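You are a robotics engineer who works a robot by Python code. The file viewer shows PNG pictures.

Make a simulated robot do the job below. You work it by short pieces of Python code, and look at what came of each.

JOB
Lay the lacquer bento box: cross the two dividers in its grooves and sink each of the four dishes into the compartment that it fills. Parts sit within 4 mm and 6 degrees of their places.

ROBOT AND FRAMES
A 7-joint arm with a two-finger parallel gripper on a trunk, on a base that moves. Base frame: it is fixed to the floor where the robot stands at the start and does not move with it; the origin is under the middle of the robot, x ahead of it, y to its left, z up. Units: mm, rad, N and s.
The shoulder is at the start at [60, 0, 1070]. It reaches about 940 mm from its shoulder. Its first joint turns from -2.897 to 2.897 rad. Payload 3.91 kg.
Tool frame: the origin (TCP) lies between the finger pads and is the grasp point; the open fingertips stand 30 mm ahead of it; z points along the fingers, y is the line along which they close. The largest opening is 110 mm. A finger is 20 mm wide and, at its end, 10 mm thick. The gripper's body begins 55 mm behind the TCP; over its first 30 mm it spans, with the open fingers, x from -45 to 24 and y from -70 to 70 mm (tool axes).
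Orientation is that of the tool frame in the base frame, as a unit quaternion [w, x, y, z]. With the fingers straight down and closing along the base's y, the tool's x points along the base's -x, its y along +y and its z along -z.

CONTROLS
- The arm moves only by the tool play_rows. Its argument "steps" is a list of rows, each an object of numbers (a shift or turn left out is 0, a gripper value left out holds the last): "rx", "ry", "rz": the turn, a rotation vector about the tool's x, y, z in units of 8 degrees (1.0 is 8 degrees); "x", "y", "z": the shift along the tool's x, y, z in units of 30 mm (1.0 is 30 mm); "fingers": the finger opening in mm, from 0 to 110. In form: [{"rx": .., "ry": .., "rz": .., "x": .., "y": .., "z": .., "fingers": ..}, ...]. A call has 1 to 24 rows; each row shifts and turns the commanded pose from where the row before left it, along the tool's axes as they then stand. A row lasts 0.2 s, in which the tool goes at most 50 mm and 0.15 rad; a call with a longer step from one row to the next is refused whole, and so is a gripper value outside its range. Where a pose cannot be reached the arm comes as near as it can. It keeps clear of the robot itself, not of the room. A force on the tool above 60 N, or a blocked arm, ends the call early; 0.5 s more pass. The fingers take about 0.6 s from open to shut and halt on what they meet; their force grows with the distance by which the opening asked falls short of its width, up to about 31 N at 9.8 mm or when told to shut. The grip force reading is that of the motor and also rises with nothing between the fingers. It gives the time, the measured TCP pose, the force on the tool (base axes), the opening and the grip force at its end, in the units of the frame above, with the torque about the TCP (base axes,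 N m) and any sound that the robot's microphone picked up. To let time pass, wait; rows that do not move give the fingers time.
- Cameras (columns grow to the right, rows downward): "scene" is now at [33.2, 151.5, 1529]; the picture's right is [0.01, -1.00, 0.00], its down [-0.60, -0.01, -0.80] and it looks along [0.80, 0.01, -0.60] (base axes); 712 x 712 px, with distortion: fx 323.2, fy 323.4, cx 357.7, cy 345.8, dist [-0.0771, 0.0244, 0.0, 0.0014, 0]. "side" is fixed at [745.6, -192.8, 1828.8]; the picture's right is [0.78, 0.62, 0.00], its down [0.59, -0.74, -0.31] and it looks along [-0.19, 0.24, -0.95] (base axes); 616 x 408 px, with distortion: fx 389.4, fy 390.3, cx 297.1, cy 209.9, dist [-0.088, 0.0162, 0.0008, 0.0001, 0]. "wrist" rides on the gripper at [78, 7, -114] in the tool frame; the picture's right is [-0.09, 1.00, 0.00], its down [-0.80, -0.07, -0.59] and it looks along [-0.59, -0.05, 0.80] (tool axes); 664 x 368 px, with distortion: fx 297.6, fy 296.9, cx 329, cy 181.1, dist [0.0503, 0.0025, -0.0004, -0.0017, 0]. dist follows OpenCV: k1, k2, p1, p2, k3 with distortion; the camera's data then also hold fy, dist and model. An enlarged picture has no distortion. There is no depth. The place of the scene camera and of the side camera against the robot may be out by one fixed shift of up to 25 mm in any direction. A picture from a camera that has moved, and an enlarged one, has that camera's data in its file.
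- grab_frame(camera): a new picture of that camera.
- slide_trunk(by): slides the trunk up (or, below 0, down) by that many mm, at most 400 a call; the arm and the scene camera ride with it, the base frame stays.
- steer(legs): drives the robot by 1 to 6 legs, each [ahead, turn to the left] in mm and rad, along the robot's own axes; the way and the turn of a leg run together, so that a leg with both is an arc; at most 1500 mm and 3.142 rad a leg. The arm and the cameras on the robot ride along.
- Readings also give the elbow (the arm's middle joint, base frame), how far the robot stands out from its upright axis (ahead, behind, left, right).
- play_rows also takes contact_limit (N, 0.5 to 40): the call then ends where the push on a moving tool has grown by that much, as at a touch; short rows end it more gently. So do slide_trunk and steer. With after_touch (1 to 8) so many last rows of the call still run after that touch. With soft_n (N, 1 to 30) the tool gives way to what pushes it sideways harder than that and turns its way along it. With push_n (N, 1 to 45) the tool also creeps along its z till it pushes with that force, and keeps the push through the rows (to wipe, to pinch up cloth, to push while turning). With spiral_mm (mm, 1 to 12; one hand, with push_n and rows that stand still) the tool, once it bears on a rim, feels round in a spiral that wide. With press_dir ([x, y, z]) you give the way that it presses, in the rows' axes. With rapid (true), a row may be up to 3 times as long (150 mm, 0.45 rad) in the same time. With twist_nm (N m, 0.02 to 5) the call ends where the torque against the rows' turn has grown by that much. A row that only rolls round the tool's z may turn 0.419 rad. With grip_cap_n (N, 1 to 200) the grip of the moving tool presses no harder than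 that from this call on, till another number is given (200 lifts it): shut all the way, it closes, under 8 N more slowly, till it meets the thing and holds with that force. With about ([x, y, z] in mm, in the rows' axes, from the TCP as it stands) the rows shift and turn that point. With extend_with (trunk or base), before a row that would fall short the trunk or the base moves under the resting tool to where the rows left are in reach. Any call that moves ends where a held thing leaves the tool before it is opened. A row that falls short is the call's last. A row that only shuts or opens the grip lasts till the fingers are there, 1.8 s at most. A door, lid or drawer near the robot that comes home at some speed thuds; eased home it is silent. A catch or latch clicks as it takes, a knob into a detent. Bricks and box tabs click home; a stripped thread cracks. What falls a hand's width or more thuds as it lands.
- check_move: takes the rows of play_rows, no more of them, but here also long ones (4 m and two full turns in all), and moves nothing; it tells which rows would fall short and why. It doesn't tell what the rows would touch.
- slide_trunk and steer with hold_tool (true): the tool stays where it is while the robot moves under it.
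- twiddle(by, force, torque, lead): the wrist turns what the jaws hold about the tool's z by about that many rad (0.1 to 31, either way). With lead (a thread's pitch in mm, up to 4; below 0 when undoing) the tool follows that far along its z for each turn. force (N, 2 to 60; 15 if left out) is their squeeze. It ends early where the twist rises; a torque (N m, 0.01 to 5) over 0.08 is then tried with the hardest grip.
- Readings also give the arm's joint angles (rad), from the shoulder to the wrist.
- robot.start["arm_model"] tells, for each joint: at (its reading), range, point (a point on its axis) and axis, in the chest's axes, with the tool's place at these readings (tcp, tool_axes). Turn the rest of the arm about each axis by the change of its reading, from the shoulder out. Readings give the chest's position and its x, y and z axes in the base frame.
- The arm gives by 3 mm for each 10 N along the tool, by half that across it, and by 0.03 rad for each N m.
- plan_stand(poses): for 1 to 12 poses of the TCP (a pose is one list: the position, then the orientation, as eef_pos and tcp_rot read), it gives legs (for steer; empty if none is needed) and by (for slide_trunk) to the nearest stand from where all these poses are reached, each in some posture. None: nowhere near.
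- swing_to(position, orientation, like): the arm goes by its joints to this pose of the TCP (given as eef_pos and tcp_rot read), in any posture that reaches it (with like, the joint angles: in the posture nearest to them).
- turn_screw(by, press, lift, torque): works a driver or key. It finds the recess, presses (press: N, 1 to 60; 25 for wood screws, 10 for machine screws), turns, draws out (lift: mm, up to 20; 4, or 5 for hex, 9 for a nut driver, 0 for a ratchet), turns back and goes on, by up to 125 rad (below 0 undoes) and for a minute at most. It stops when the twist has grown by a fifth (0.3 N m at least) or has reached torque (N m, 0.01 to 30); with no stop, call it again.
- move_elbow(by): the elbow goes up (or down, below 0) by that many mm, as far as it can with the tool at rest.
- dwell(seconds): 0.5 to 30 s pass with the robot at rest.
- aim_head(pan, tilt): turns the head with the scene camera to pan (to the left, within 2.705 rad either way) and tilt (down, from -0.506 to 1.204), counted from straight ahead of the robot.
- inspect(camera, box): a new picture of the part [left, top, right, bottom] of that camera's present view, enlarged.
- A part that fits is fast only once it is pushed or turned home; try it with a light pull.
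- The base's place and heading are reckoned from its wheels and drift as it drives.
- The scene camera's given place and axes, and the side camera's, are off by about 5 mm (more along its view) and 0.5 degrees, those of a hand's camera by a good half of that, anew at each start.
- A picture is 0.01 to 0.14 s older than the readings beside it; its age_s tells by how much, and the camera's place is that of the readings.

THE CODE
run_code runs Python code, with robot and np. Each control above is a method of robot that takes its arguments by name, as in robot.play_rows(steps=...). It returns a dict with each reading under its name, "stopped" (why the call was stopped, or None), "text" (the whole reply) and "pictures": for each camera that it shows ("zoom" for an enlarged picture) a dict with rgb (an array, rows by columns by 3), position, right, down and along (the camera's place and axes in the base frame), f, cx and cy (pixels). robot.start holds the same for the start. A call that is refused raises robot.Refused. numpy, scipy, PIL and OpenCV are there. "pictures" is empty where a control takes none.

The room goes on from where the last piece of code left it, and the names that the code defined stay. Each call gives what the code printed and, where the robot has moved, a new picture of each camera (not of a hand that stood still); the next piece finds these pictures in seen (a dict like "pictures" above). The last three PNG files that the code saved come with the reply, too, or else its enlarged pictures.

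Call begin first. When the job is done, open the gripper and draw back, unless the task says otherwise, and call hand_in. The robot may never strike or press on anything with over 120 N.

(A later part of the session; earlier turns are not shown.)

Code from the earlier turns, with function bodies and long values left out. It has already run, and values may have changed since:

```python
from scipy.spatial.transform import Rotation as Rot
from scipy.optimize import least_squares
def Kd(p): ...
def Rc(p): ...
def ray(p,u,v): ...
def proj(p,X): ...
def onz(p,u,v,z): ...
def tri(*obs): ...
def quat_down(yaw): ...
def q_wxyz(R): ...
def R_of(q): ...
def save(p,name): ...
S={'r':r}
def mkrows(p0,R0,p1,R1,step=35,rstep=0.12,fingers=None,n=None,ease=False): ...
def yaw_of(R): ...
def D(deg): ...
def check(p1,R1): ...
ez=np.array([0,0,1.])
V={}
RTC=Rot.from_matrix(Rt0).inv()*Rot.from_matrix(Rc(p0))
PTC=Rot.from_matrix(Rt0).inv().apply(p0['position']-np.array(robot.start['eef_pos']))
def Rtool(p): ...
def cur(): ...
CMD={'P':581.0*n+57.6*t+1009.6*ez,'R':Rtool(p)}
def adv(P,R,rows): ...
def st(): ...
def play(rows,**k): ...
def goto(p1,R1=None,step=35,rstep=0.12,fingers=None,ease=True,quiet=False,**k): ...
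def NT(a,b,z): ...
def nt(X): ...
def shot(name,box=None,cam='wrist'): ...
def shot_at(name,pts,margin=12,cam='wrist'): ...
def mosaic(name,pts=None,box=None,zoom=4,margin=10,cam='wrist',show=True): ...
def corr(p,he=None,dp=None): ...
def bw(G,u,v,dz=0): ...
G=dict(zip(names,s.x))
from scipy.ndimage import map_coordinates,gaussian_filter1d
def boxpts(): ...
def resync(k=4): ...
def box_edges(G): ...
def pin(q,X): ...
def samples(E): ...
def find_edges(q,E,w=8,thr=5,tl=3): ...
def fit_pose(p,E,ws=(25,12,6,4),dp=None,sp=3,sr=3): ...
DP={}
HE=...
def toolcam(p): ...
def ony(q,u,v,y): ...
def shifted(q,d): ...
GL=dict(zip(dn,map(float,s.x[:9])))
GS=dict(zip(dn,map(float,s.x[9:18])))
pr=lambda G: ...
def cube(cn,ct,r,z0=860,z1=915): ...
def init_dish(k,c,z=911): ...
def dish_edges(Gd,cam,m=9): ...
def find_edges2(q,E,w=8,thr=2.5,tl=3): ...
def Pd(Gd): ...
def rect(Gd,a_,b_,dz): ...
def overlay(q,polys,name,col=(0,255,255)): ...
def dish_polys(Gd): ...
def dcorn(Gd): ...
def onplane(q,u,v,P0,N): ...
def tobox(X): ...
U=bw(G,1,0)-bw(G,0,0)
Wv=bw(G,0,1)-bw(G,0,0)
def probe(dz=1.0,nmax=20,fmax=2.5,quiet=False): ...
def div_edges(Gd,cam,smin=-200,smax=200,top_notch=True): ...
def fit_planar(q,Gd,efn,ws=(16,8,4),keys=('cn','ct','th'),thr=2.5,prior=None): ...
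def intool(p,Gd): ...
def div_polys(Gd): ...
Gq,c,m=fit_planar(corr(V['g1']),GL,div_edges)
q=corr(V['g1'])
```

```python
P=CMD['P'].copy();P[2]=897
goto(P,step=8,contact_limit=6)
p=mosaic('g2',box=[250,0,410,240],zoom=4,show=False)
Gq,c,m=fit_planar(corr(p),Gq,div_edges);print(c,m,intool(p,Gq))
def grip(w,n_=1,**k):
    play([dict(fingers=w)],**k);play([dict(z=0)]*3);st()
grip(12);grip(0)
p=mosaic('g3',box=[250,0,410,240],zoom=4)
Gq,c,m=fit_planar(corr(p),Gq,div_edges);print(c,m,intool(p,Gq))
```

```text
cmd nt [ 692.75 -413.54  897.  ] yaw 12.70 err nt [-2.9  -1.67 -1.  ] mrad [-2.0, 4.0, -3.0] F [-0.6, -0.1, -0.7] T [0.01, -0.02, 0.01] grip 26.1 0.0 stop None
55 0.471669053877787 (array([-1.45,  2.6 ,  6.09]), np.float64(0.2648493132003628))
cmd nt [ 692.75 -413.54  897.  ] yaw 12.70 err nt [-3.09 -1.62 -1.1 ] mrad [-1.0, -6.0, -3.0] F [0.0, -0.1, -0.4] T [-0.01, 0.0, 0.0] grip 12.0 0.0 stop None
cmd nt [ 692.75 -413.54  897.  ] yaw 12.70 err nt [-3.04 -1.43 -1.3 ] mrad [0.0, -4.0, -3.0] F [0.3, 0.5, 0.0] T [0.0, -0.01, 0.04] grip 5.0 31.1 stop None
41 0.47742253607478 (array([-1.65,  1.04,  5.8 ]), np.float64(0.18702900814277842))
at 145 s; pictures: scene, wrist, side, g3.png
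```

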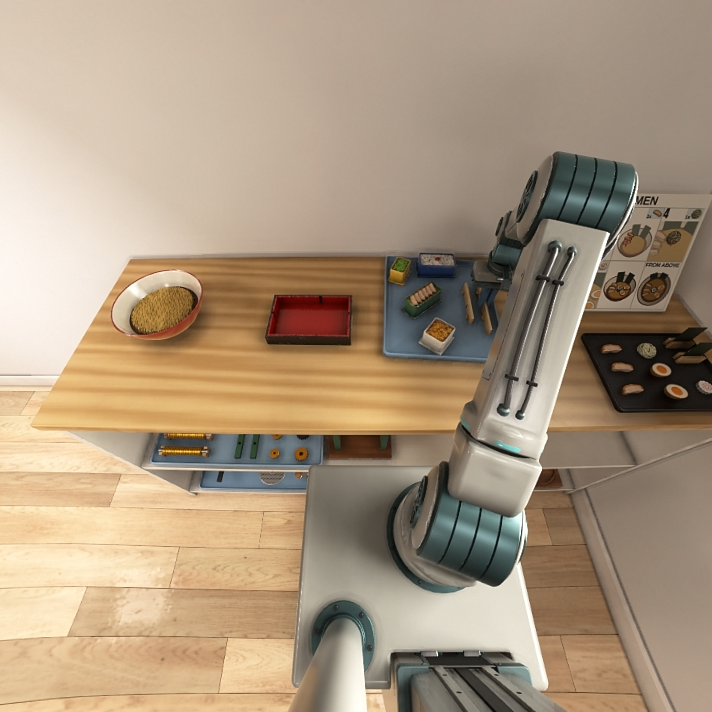

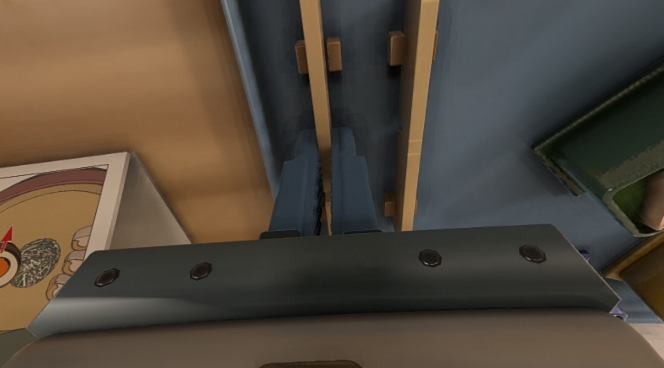

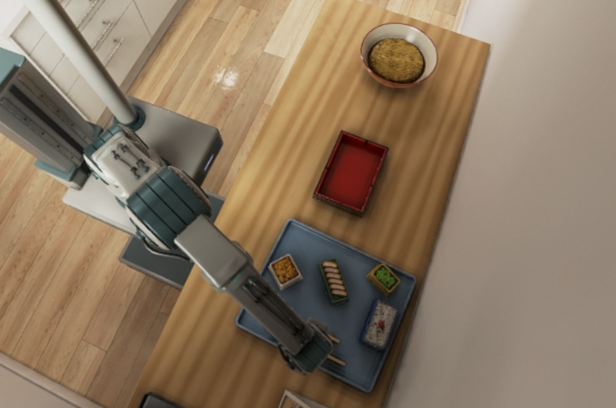

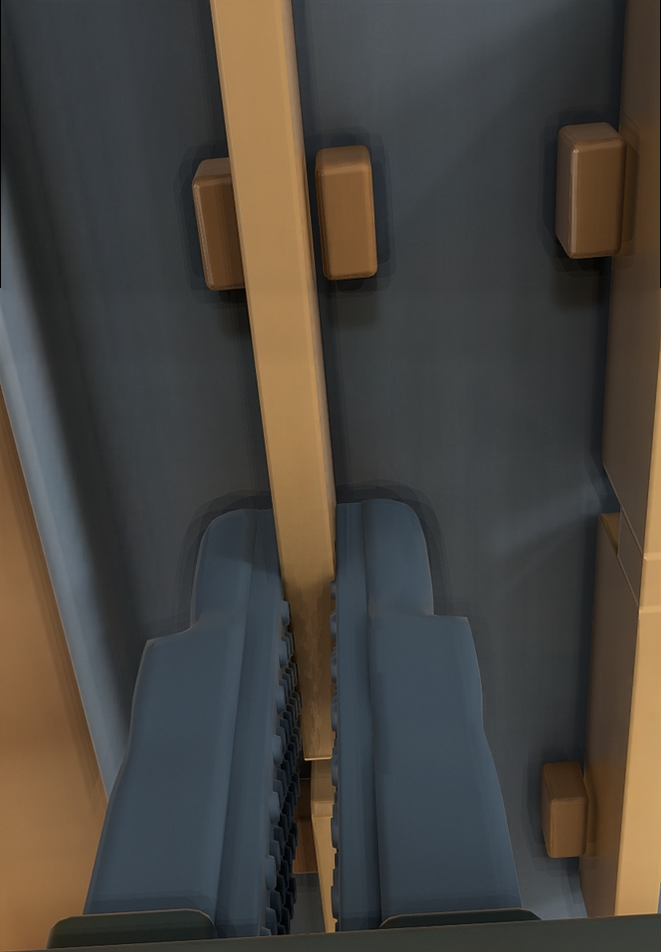

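```python
P=CMD['P'].copy();P[2]=915
goto(P,step=4)
P[2]=1000
goto(P,step=15)
p=mosaic('h1',box=[250,0,410,240],zoom=6)
for k in('g3','h1'):
    print(k,V[k]['f'],V[k]['cx'],V[k]['cy'])
def edge_pts(p,rows,c0,w=60):
    # left and right borders of a tan strip, per picture row
    img=p['rgb'].astype(float);out=[]
    for y in rows:
        ln=img[y-2:y+3].mean(0);ch=(ln[:,0]-ln[:,2])/(ln.sum(1)+30)
        g_=gaussian_filter1d(ch,1.2,order=1);c=int(c0(y));a_=c-w+int(g_[c-w:c].argmax());b_=c+int(g_[c:c+w].argmin())
        sub=lambda j,s_:j+(g_[j-1]-g_[j+1])/(2*(g_[j-1]-2*g_[j]+g_[j+1]))
        out.append((y,sub(a_,1),sub(b_,-1)))
    return out
q=toolcam(p)
for y,a_,b_ in edge_pts(p,range(20,740,80),lambda y:pin(q,[onz(q,400,y,5.9)*[1,0,1]])[0,0],w=90):
    print(y,round(a_,1),round(b_,1),onz(q,a_,y,5.9),onz(q,b_,y,5.9+24.5))
```

```text
cmd nt [ 692.75 -413.54  915.  ] yaw 12.70 err nt [-2.59 -0.2  -0.6 ] mrad [-2.0, -4.0, -3.0] F [-0.1, 0.1, 0.3] T [0.02, 0.01, 0.02] grip 5.0 30.7 stop None
cmd nt [ 692.75 -413.54 1000.  ] yaw 12.70 err nt [-1.57 -1.01 -0.8 ] mrad [-1.0, -6.0, -3.0] F [0.3, 0.3, 0.7] T [0.01, 0.01, 0.02] grip 5.0 32.1 stop None
g3 1190.4 326.0033124215809 716.5399067288475
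h1 1785.6000000000001 473.3327330031518 1072.0948556809967
20 302.9 423.5 [65.38 -2.84  5.9 ] [62.39  3.33 30.4 ]
100 312.5 431.2 [61.23 -2.85  5.9 ] [57.4   3.39 30.4 ]
180 322.6 437.9 [56.88 -2.82  5.9 ] [52.17  3.37 30.4 ]
260 332.6 444.9 [52.32 -2.8   5.9 ] [46.67  3.38 30.4 ]
340 342.6 451.9 [47.53 -2.78  5.9 ] [40.91  3.4  30.4 ]
420 352.5 459.0 [42.49 -2.76  5.9 ] [34.84  3.42 30.4 ]
500 362.3 466.1 [37.18 -2.75  5.9 ] [28.45  3.44 30.4 ]
580 372.2 473.3 [31.58 -2.73  5.9 ] [21.71  3.46 30.4 ]
660 382.1 480.4 [25.67 -2.71  5.9 ] [14.59  3.48 30.4 ]
at 149 s; pictures: scene, wrist, side, h1.png
```

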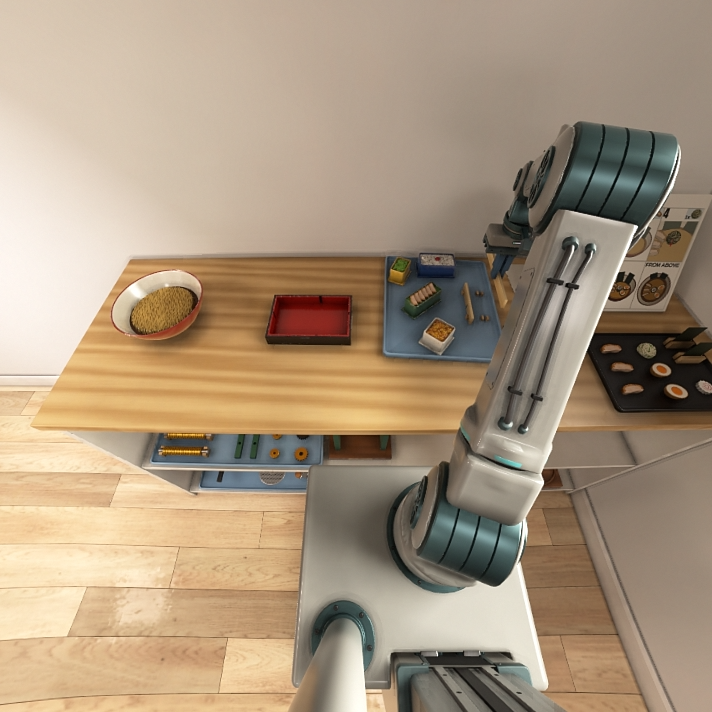

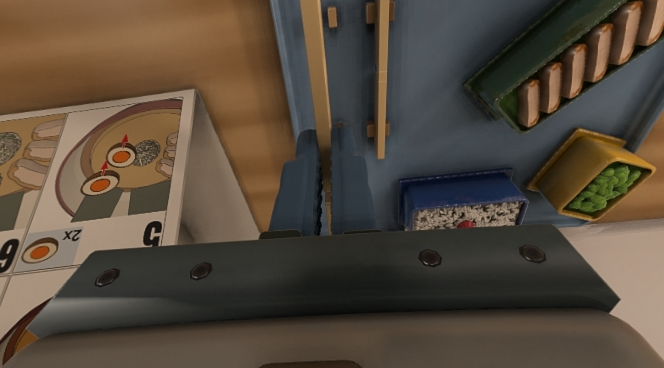

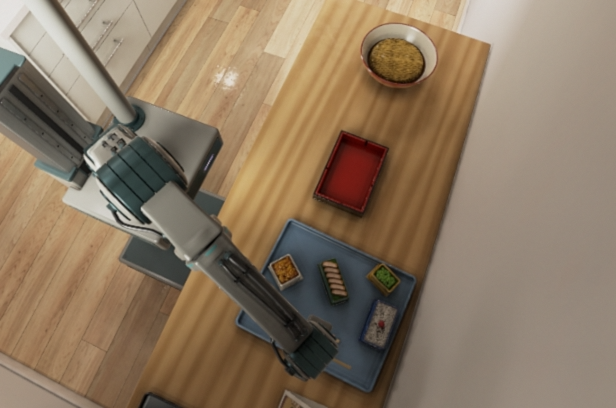

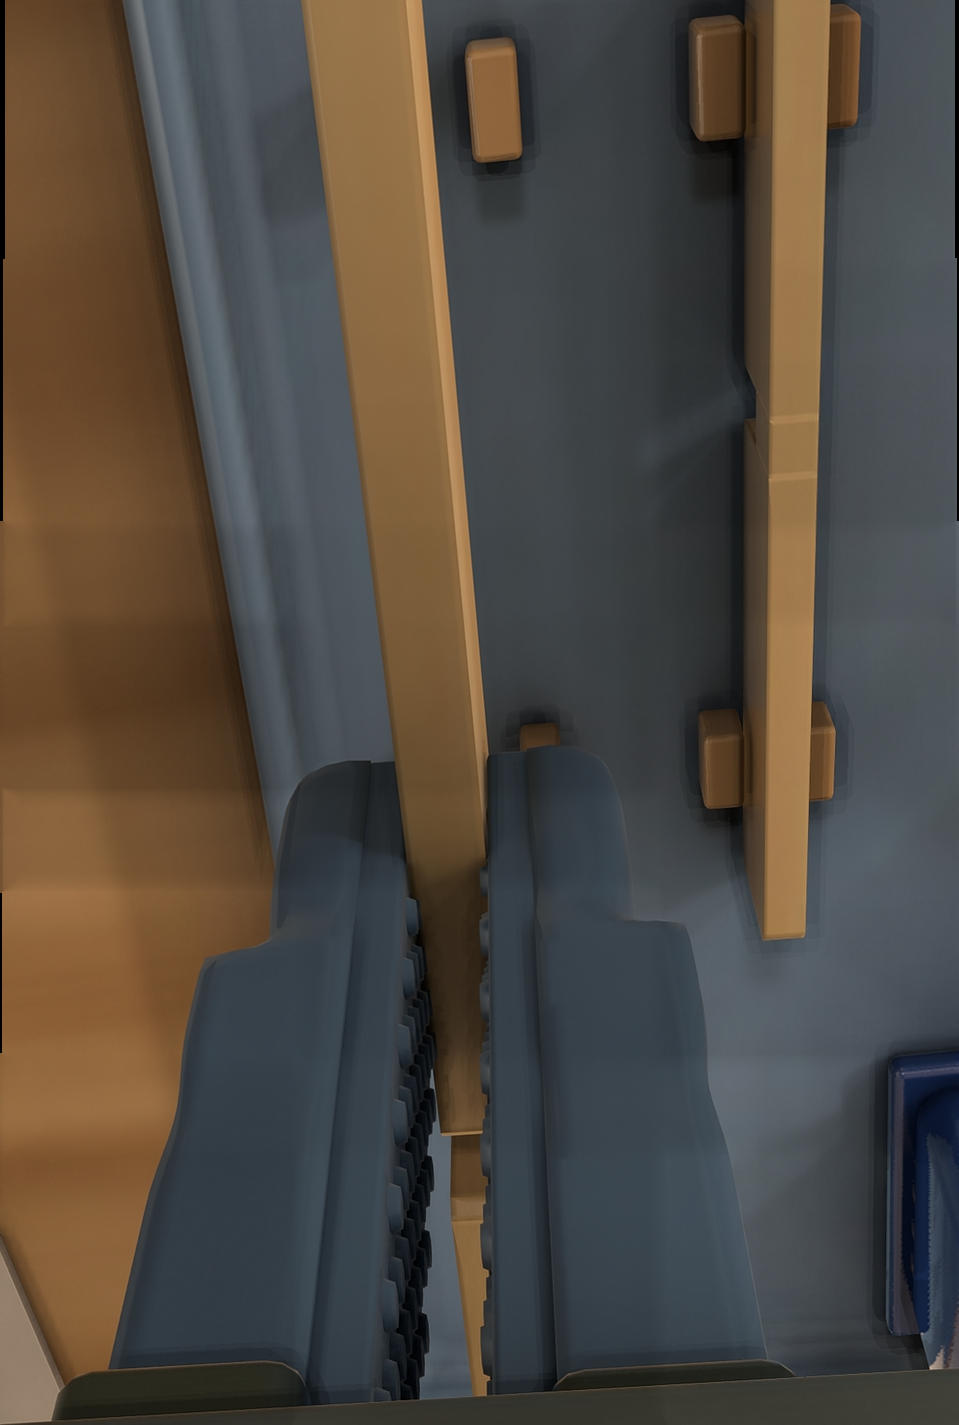

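```python
print(onz(q,462,1135,5.9),onz(q,466,1215,5.9))
xn=(onz(q,462,1135,5.9)[0]+onz(q,466,1215,5.9)[0])/2
HL=dict(x0=xn+19.95,y0=0.45,sl=-0.0034,z0=5.9,L=97.7,H=24.5);print(HL)
def held_pts(Hh,dz):
    return np.array([[Hh['x0']+s_*Hh['L'],Hh['y0']+Hh['sl']*(Hh['x0']+s_*Hh['L']),Hh['z0']+dz] for s_ in (1,0,-1)])
def tool_in_box(p,ws=(25,12,6,4),E=None):
    dp,c,m=fit_pose(p,E or box_edges(G),ws=ws,sp=3,sr=np.array([1.5,1.5,10]))
    qq=corr(p,dp=dp);Rt=Rot.from_matrix(Rc(qq))*(RTC*Rot.from_rotvec(HE[3:]*1e-3)).inv()
    Pt=qq['position']-Rt.apply(PTC+HE[:3])
    print('  fit',dp,c,round(m,2))
    return Pt,Rt,qq
goto(NT(692,-413,1010),step=15,quiet=True)
goto(bw(G,7,0,120),D(-73.94),step=25,rstep=0.08)
goto(bw(G,7,0,75),step=10)
p=mosaic('p1',box=[150,0,510,240],zoom=3)
Pt,Rt,qq=tool_in_box(p);print(tobox(Pt+Rt.apply(held_pts(HL,24.5))))
```

```text
[-17.81  -0.75   5.9 ] [-26.84  -1.18   5.9 ]
{'x0': np.float64(-2.3764810631510223), 'y0': 0.45, 'sl': -0.0034, 'z0': 5.9, 'L': 97.7, 'H': 24.5}
cmd nt [ 637.11   40.87 1010.02] yaw -73.94 err nt [ 1.75 -1.    1.98] mrad [1.0, 4.0, -7.0] F [0.1, -0.1, 0.5] T [0.01, 0.0, 0.02] grip 5.0 30.7 stop None
cmd nt [637.11  40.87 965.02] yaw -73.94 err nt [ 1.51 -0.   -0.62] mrad [1.0, 4.0, -4.0] F [0.5, -0.7, -0.5] T [0.02, 0.0, -0.02] grip 5.0 30.4 stop None
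  fit [-0.43 -0.99  0.2   0.99 -0.29 -1.96] 59 0.14
[[   6.75   93.72   43.28]
 [   6.69   -3.98   42.88]
 [   6.62 -101.68   42.49]]
at 156 s; pictures: scene, wrist, side, p1.png
```

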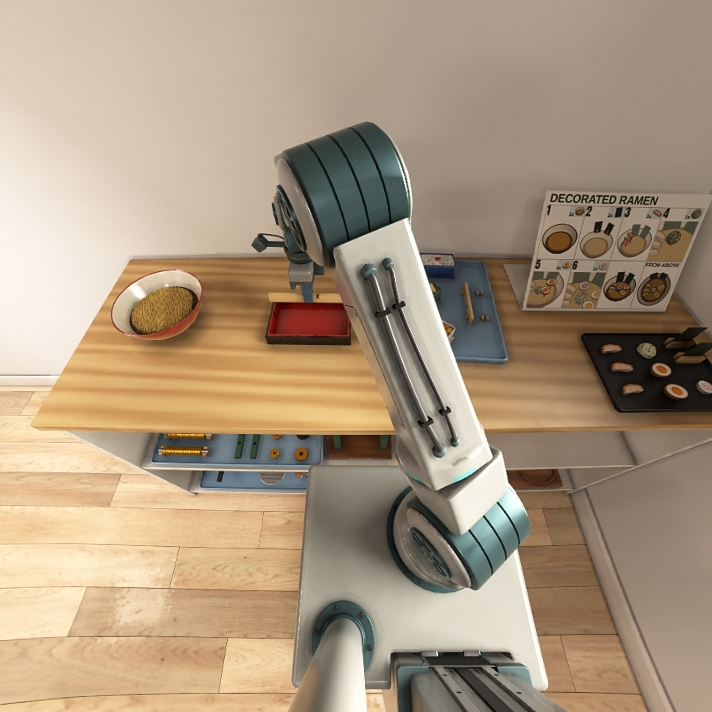

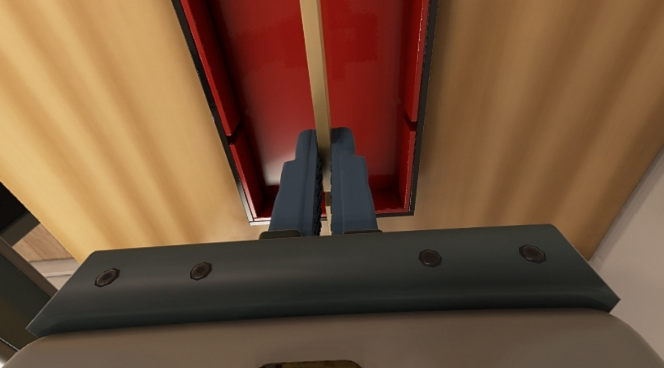

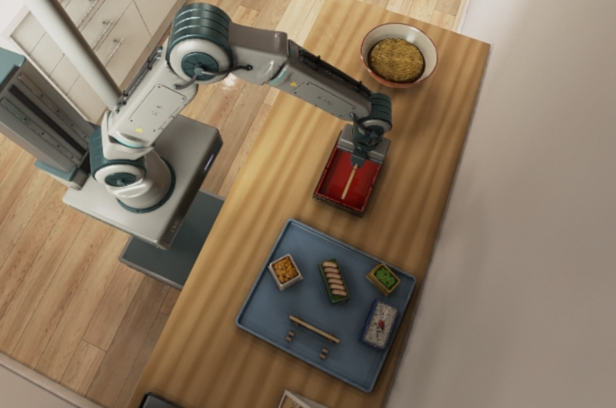

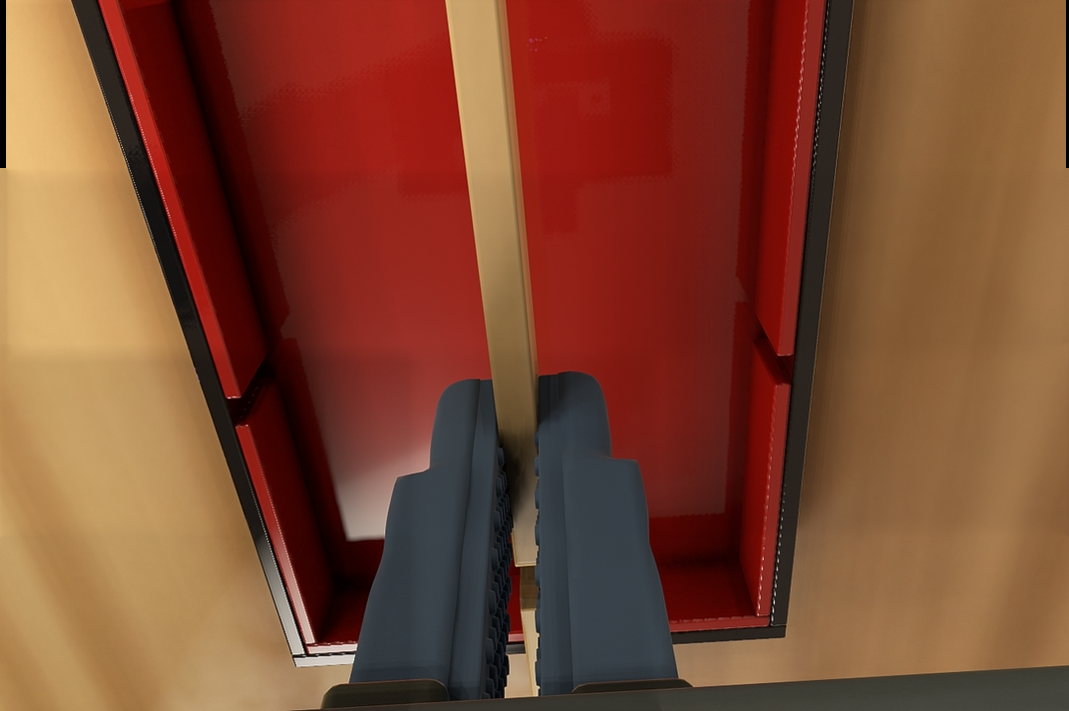

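```python
print(onz(q,466,1197,5.9))
HL['x0']=-1.5
goto(CMD['P']+0.3*U+3.1*Wv-38*ez,step=5)
p=mosaic('p2',box=[130,0,530,240],zoom=3)
Pt,Rt,qq=tool_in_box(p);print(tobox(Pt+Rt.apply(held_pts(HL,24.5))))
mosaic('s1',box=[255,275,365,355],cam='scene',zoom=6)
mosaic('s2',box=[305,122,405,222],cam='side',zoom=6)
```

```text
[-24.76  -1.     5.9 ]
cmd nt [637.38  43.97 927.02] yaw -73.94 err nt [ 0.5  -1.65  0.88] mrad [1.0, 4.0, -7.0] F [-0.2, 0.5, -0.5] T [0.0, 0.0, 0.01] grip 5.0 31.0 stop None
  fit [-0.02 -0.47 -0.21  0.77 -0.21 -1.1 ] 46 0.17
[[  7.12  98.15   6.27]
 [  7.01   0.45   5.89]
 [  6.9  -97.25   5.52]]
at 159 s; pictures: scene, wrist, side, p2.png, s1.png, s2.png
```

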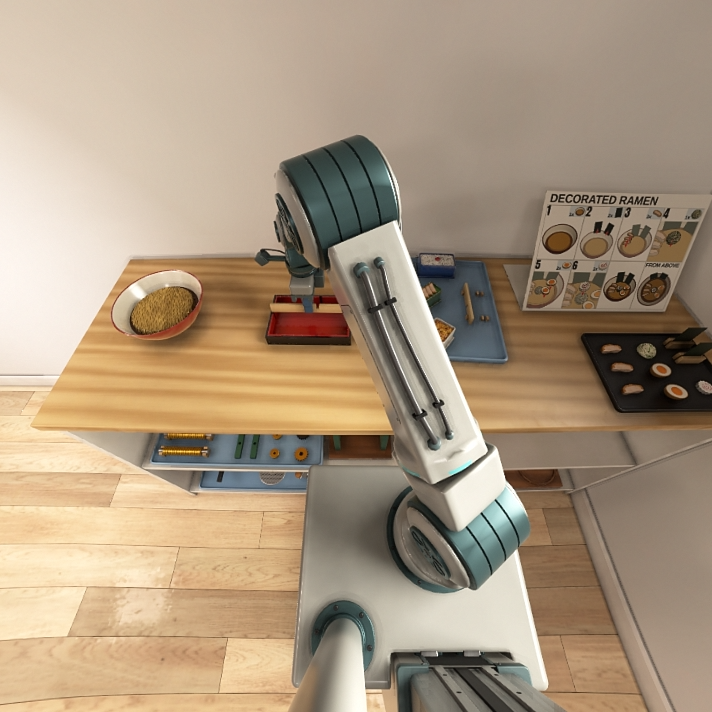

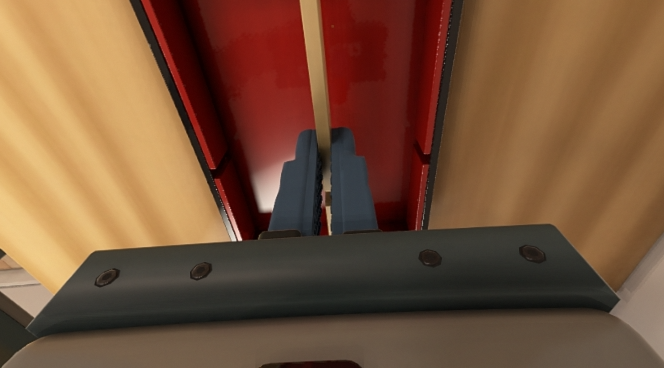

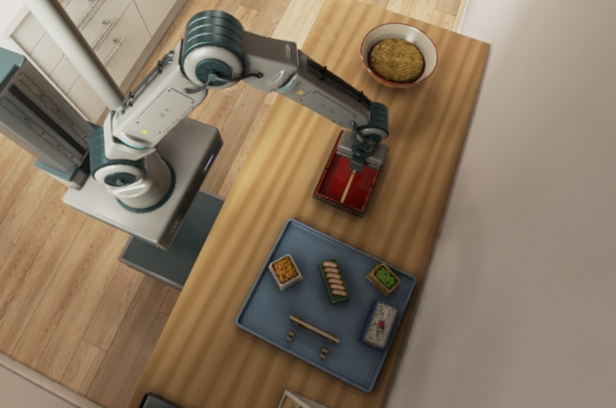

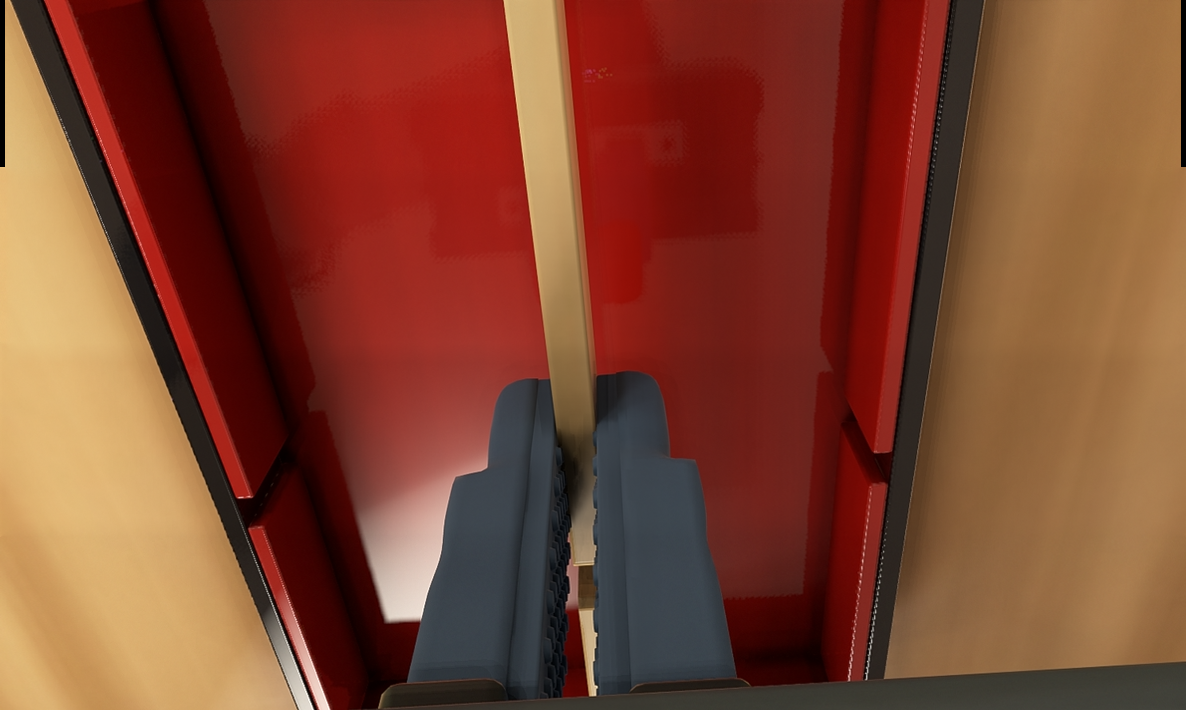

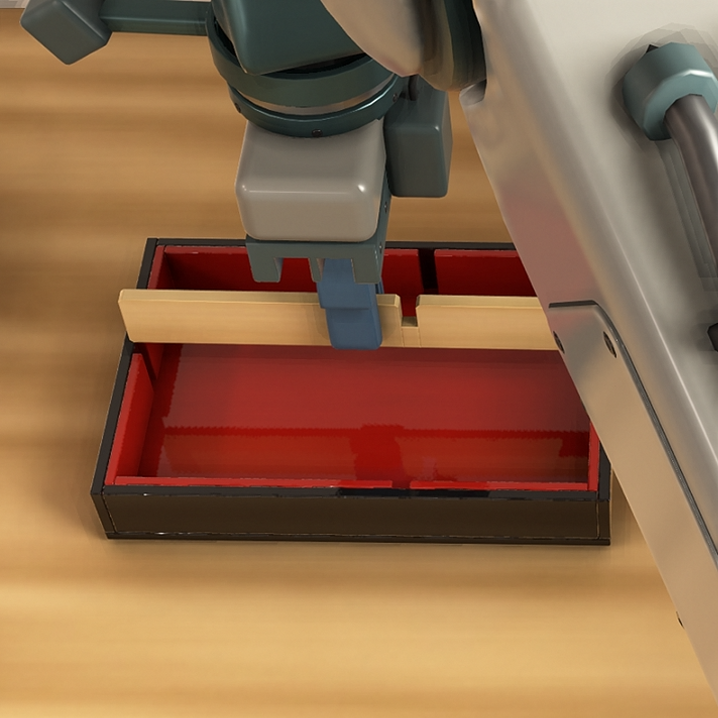

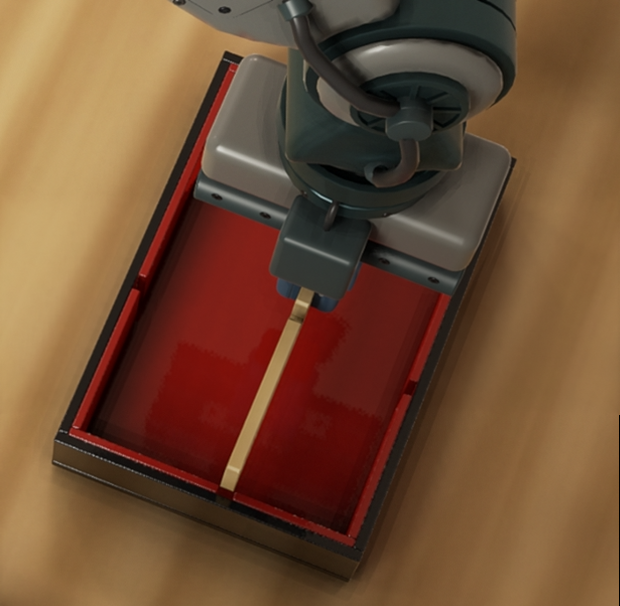

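```python
def down(zmin,dz=1.0,fmax=2.5):
    while CMD['P'][2]-dz>=zmin-1e-6:
        s_=CMD['R'].inv().apply([0,0,-dz])/30
        r=play([dict(x=float(s_[0]),y=float(s_[1]),z=float(s_[2])),dict(z=0),dict(z=0),dict(z=0),dict(z=0)])
        F=np.array(r['force']);print(round(CMD['P'][2],1),r['eef_pos'][2],np.round(nt(F),1).tolist(),r['torque'],r['grip_width'],[l for l in r['text'].split('\n') if 'sound' in l or 'heard' in l])
        if np.linalg.norm(F)>fmax or r['stopped']: return True
    return False
print(down(914))
p=mosaic('p3',box=[130,0,530,240],zoom=3,show=False)
Pt,Rt,qq=tool_in_box(p);print(tobox(Pt+Rt.apply(held_pts(HL,24.5))))
mosaic('s1',box=[255,275,365,355],cam='scene',zoom=6)
mosaic('s2',box=[305,122,405,222],cam='side',zoom=6)
```

```text
926.0 926.6 [-0.1, -0.3, 0.8] [-0.02, 0.01, 0.01] 5.0 []
925.0 925.6 [0.5, 0.5, -1.0] [0.0, -0.04, 0.04] 5.0 []
924.0 923.8 [0.5, 0.3, 0.2] [0.02, 0.01, 0.0] 5.0 []
923.0 924.7 [0.1, 0.7, 0.0] [0.0, 0.0, 0.03] 5.0 []
922.0 920.8 [-0.4, -0.1, -0.2] [-0.02, 0.02, -0.01] 5.0 []
921.0 920.4 [-0.3, 0.5, 0.5] [-0.01, 0.0, 0.01] 5.0 []
920.0 920.4 [-0.4, -0.5, -0.3] [0.07, 0.03, 0.02] 5.0 []
919.0 920.0 [-0.6, -0.8, 1.8] [0.15, 0.07, 0.0] 5.0 []
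918.0 916.7 [0.1, 0.7, 0.1] [0.0, -0.01, 0.01] 5.0 []
917.0 916.0 [0.2, 0.9, -0.1] [0.0, 0.0, -0.01] 5.0 []
916.0 916.0 [0.2, 0.8, -1.2] [-0.01, -0.02, -0.01] 5.0 []
915.0 913.9 [0.0, 0.9, -0.2] [0.0, 0.02, -0.02] 5.0 []
914.0 913.7 [-0.2, 0.3, 0.6] [-0.01, 0.01, 0.02] 5.0 []
False
  fit [-0.75  0.16 -0.39  0.53 -0.13 -2.11] 43 0.18
[[  7.46  98.37  -7.02]
 [  7.35   0.67  -7.32]
 [  7.24 -97.03  -7.62]]
at 173 s; pictures: scene, wrist, side, s1.png, s2.png
```

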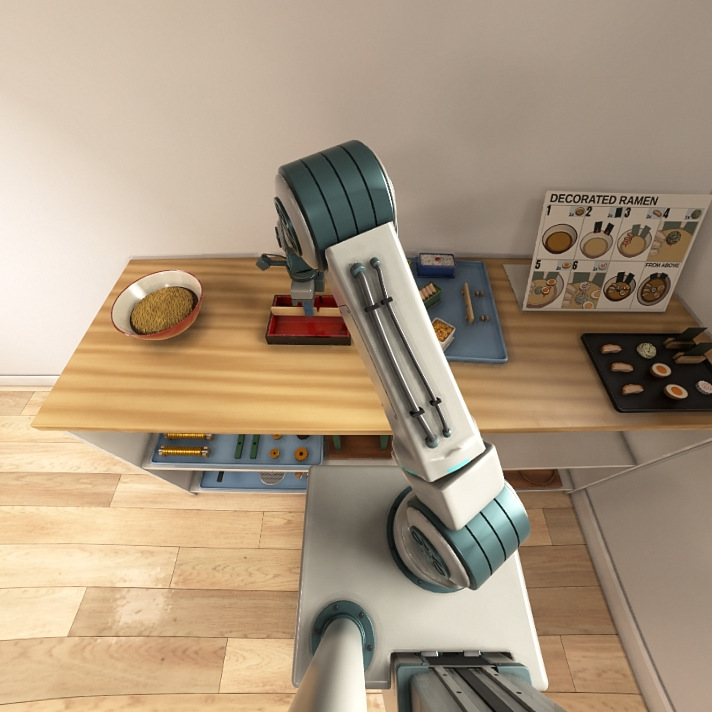

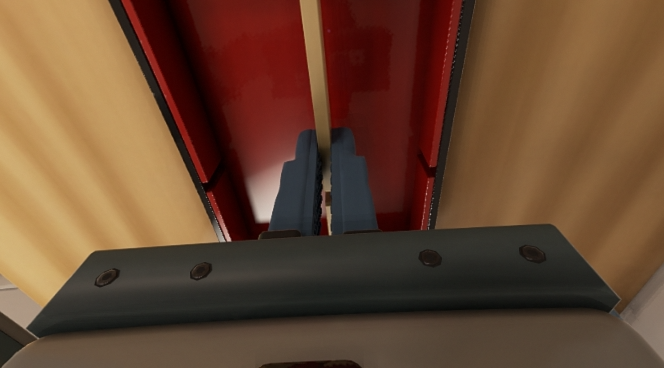

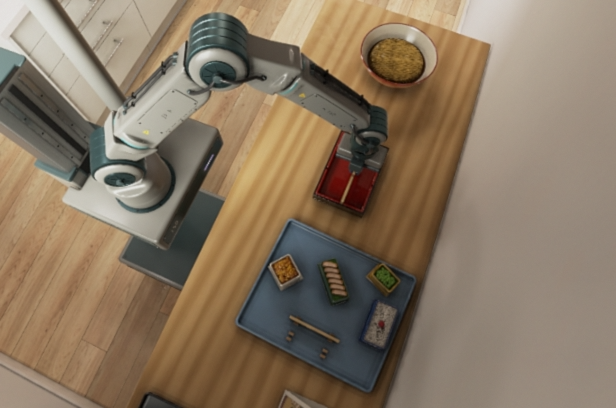

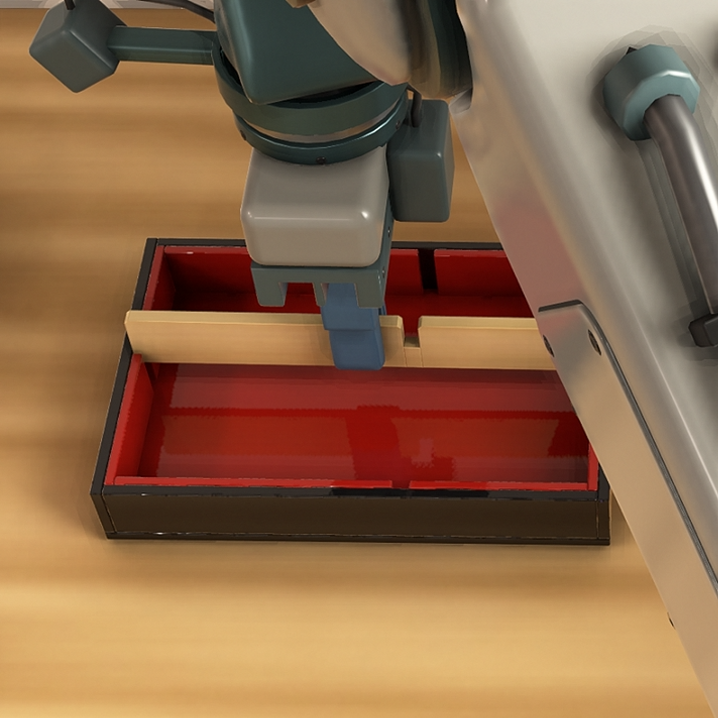

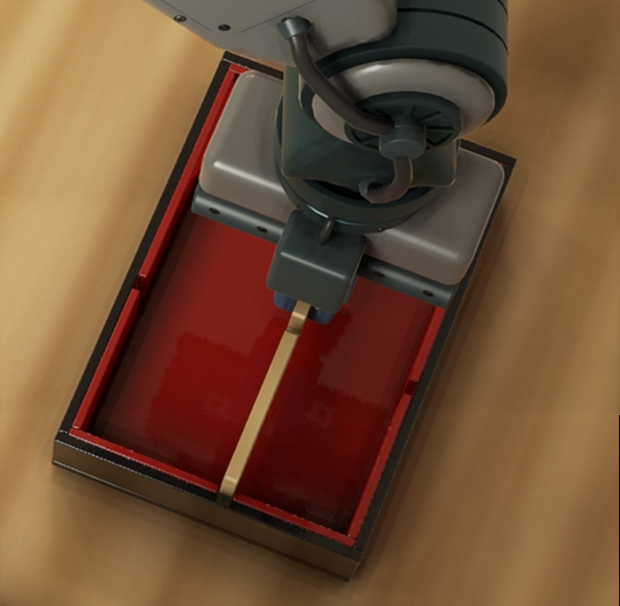

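```python
goto(CMD['P']-0.3*U-0.6*Wv-1*ez,ease=False)
print(down(898,dz=2.5,fmax=4) or down(888,dz=1,fmax=4))
p=mosaic('p3',box=[110,0,550,240],zoom=3,show=False)
Pt,Rt,qq=tool_in_box(p);print(tobox(Pt+Rt.apply(held_pts(HL,24.5))))
mosaic('s1',box=[255,275,365,355],cam='scene',zoom=6)
mosaic('s2',box=[305,122,405,222],cam='side',zoom=6)
```

```text
cmd nt [637.09  43.37 913.02] yaw -73.94 err nt [ 1.14  0.2  -0.52] mrad [4.0, 5.0, -7.0] F [0.0, -1.6, 0.0] T [0.04, 0.04, 0.0] grip 5.0 31.0 stop None
910.5 910.2 [0.0, 0.8, -0.6] [0.01, -0.03, 0.03] 5.0 []
908.0 908.1 [2.7, 0.2, 1.3] [0.0, -0.06, 0.0] 5.0 []
905.5 905.0 [1.0, -1.4, -1.2] [-0.03, -0.02, -0.01] 5.0 []
903.0 903.3 [0.3, -0.3, -0.2] [0.01, -0.03, 0.01] 5.0 []
900.5 900.0 [1.5, 0.1, -0.5] [0.07, -0.03, 0.04] 5.0 []
898.0 896.8 [-0.5, 0.4, -0.1] [0.02, -0.02, 0.02] 5.0 []
897.0 897.4 [0.2, -0.3, 0.5] [-0.04, 0.01, 0.02] 5.0 []
896.0 898.3 [0.1, -0.2, 2.1] [-0.17, -0.07, -0.01] 5.0 []
895.0 898.2 [0.1, -0.9, 5.1] [-0.23, -0.08, 0.04] 5.0 []
True
  fit [ 0.68 -0.72 -0.59 -1.04 -0.12  0.69] 37 0.16
[[  6.89  97.21 -25.54]
 [  6.76  -0.49 -25.31]
 [  6.63 -98.19 -25.07]]
at 183 s; pictures: scene, wrist, side, s1.png, s2.png
```

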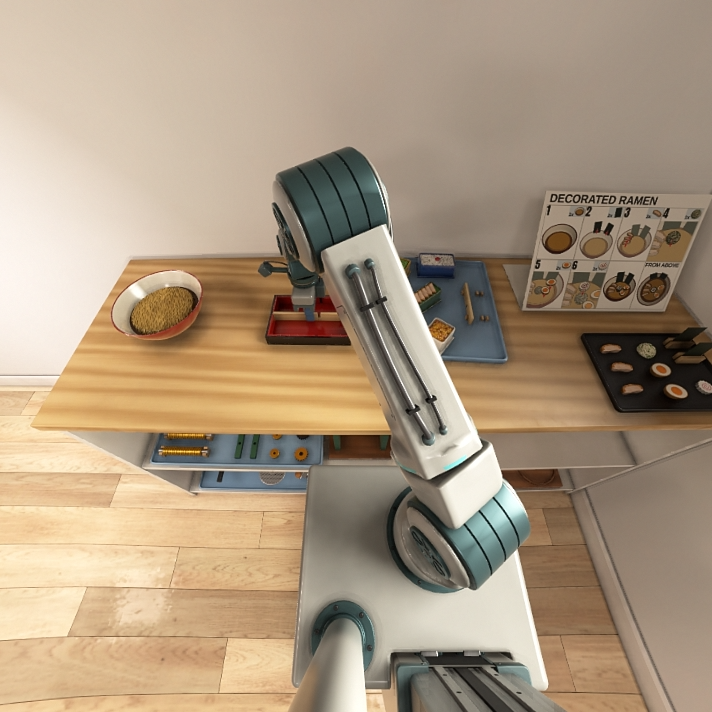

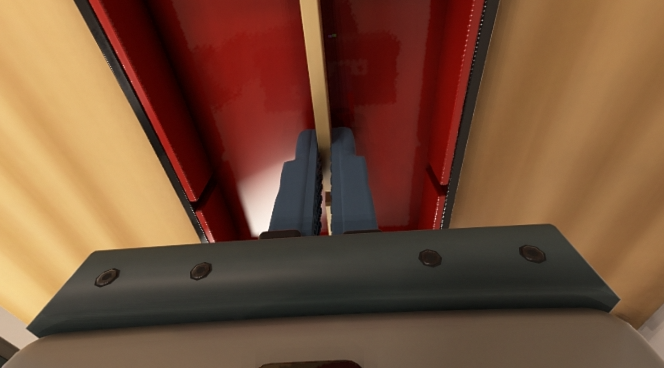

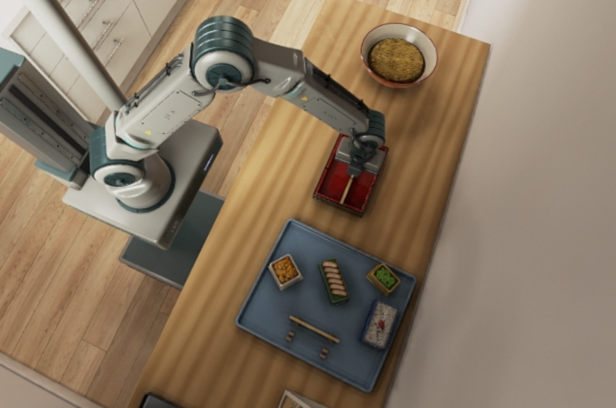

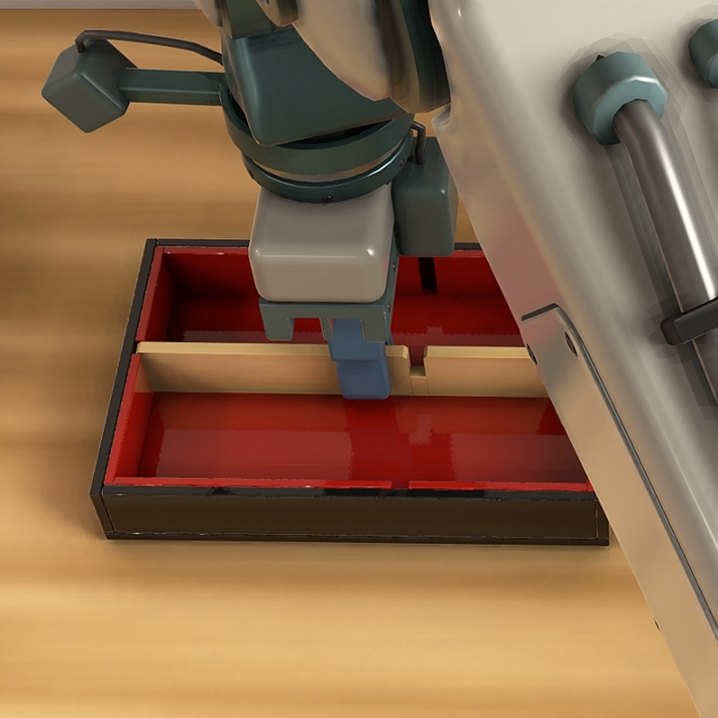

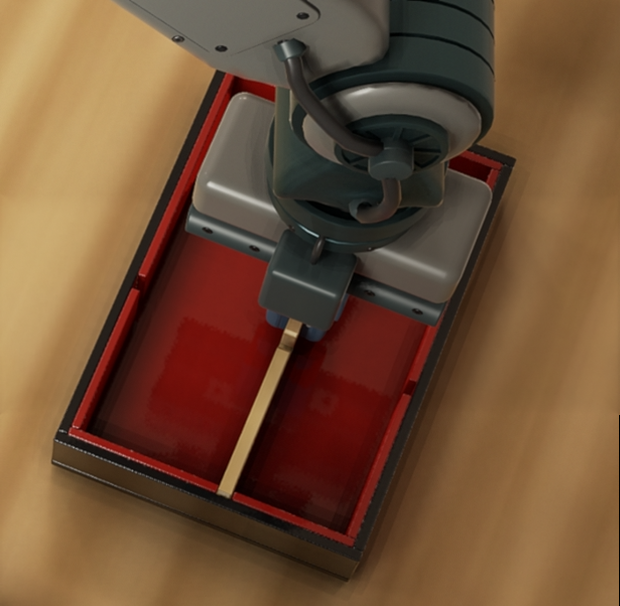

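```python
goto(CMD['P']+1.2*ez,ease=False)
grip(12);grip(26)
goto(CMD['P']+40*ez,step=8,quiet=True)
goto(bw(G,0,0,140),step=20,quiet=True)
goto(bw(G,-60,0,150),D(16),fingers=110)
p=mosaic('c1',boxpts(),zoom=4)
Pt,Rt,qq=tool_in_box(p)
```

```text
cmd nt [637.09  43.37 896.22] yaw -73.94 err nt [ 0.09 -0.96  2.08] mrad [-3.0, 2.0, -8.0] F [-0.2, -0.3, 3.2] T [-0.2, -0.05, 0.03] grip 5.0 31.1 stop None
cmd nt [637.09  43.37 896.22] yaw -73.94 err nt [-0.28 -1.89 -0.82] mrad [-3.0, 2.0, -8.0] F [0.7, 0.2, 0.8] T [0.01, -0.04, 0.01] grip 11.8 0.0 stop None
cmd nt [637.09  43.37 896.22] yaw -73.94 err nt [-0.22 -1.7  -0.92] mrad [-3.0, 2.0, -8.0] F [-0.7, 0.2, 0.4] T [0.0, -0.02, 0.0] grip 25.8 0.0 stop None
cmd nt [ 570.11   40.33 1040.02] yaw 16.00 err nt [-0.63 -0.92  0.18] mrad [3.0, -4.0, -5.0] F [-0.5, 0.0, -0.5] T [-0.01, 0.01, 0.0] grip 110.0 0.1 stop None
  fit [ 0.42  1.89 -0.5   0.08 -1.07 -5.92] 109 0.13
at 194 s; pictures: scene, wrist, side, c1.png
```

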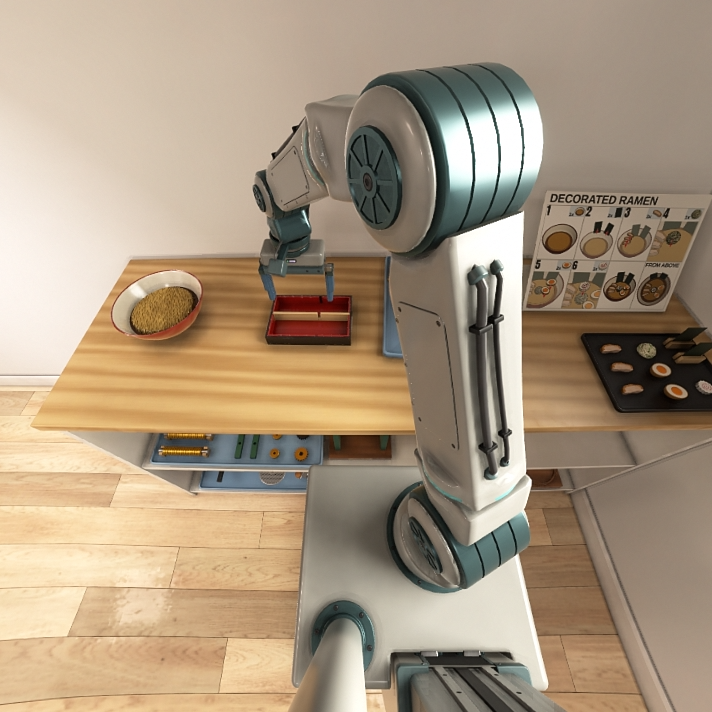

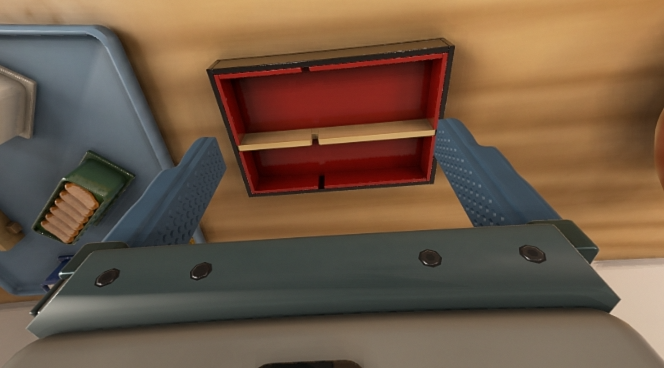

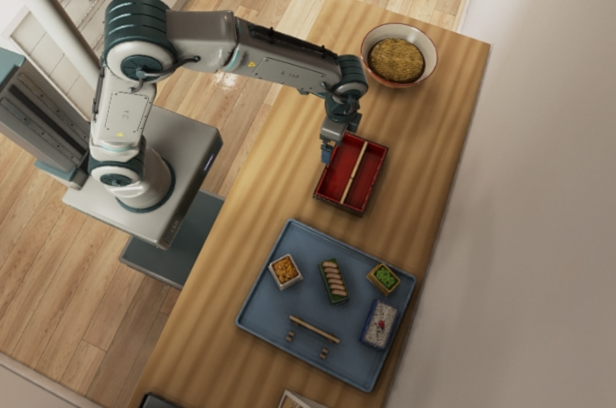

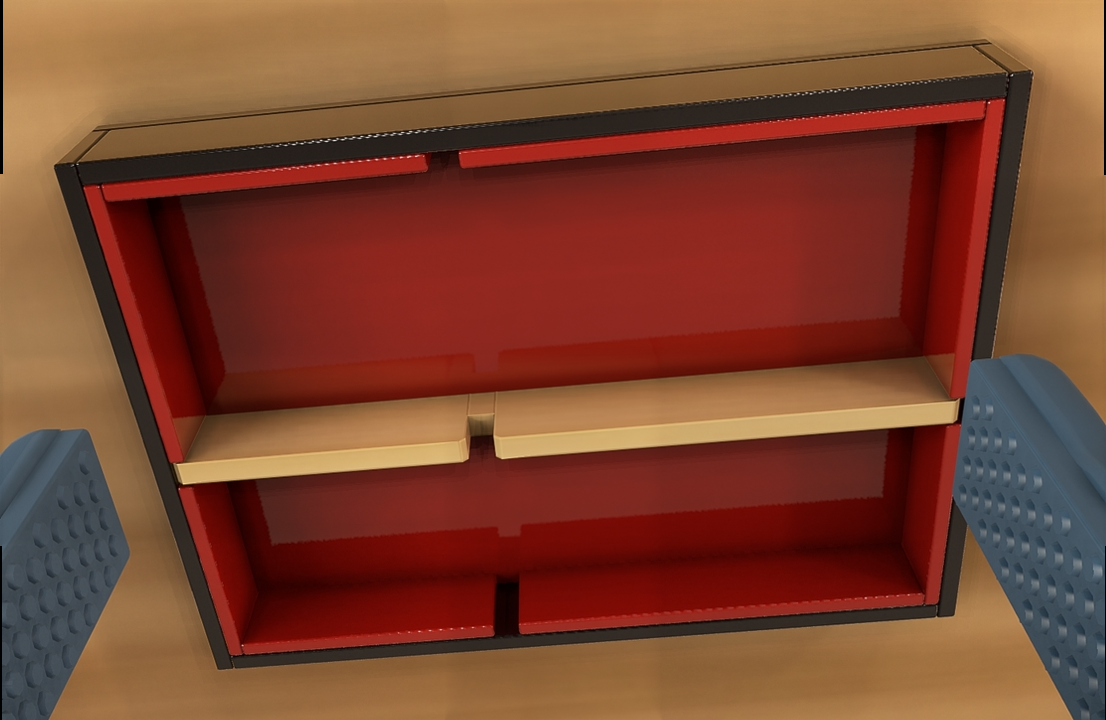

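```python
for uv in [(466,440),(497,438),(466,461),(498,459),(174,465),(181,485),(960,399),(958,421)]: print(uv,tobox(onz(qq,*uv,G['zt']-0.5)))
goto(bw(GS,12,0,120),D(15.6+GS['th']),fingers=26)
goto(bw(GS,12,0,45),step=12)
p=mosaic('g4',box=[250,0,410,240],zoom=4,show=False)
GS2,c,m=fit_planar(corr(p),GS,div_edges);pr(GS2);print(c,m,intool(p,GS2))
overlay(corr(p),div_polys(GS2),'o.png')
```

```text
(466, 440) [  4.16 -23.57  -0.5 ]
(497, 438) [  4.31 -15.82  -0.5 ]
(466, 461) [ 10.08 -24.33  -0.5 ]
(498, 459) [ 10.26 -16.24  -0.5 ]
(174, 465) [  4.41 -97.88  -0.5 ]
(181, 485) [ 10.3  -97.68  -0.5 ]
(960, 399) [ 4.09 97.66 -0.5 ]
(958, 421) [10.12 97.89 -0.5 ]
cmd nt [ 706.6  -374.21 1010.16] yaw 12.75 err nt [-2.62 -1.55 -0.06] mrad [2.0, 0.0, -4.0] F [0.1, 0.9, 0.6] T [-0.02, 0.02, 0.02] grip 26.5 0.0 stop None
cmd nt [ 706.6  -374.21  935.16] yaw 12.75 err nt [-2.06 -0.66 -0.06] mrad [-0.0, 0.0, -4.0] F [0.3, 0.7, -0.4] T [0.02, -0.02, 0.03] grip 26.5 0.2 stop None
{'cn': 694.57, 'ct': -374.55, 'zt': 890.16, 'th': -2.78, 'L': 64.85, 'h': 3.06, 's': -6.71, 'g': 3.55, 'H': 23.83}
42 0.12088275336885539 (array([ 9.95, -0.29, 44.94]), np.float64(0.22983964783500727))
at 200 s; pictures: scene, wrist, side, o.png
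```

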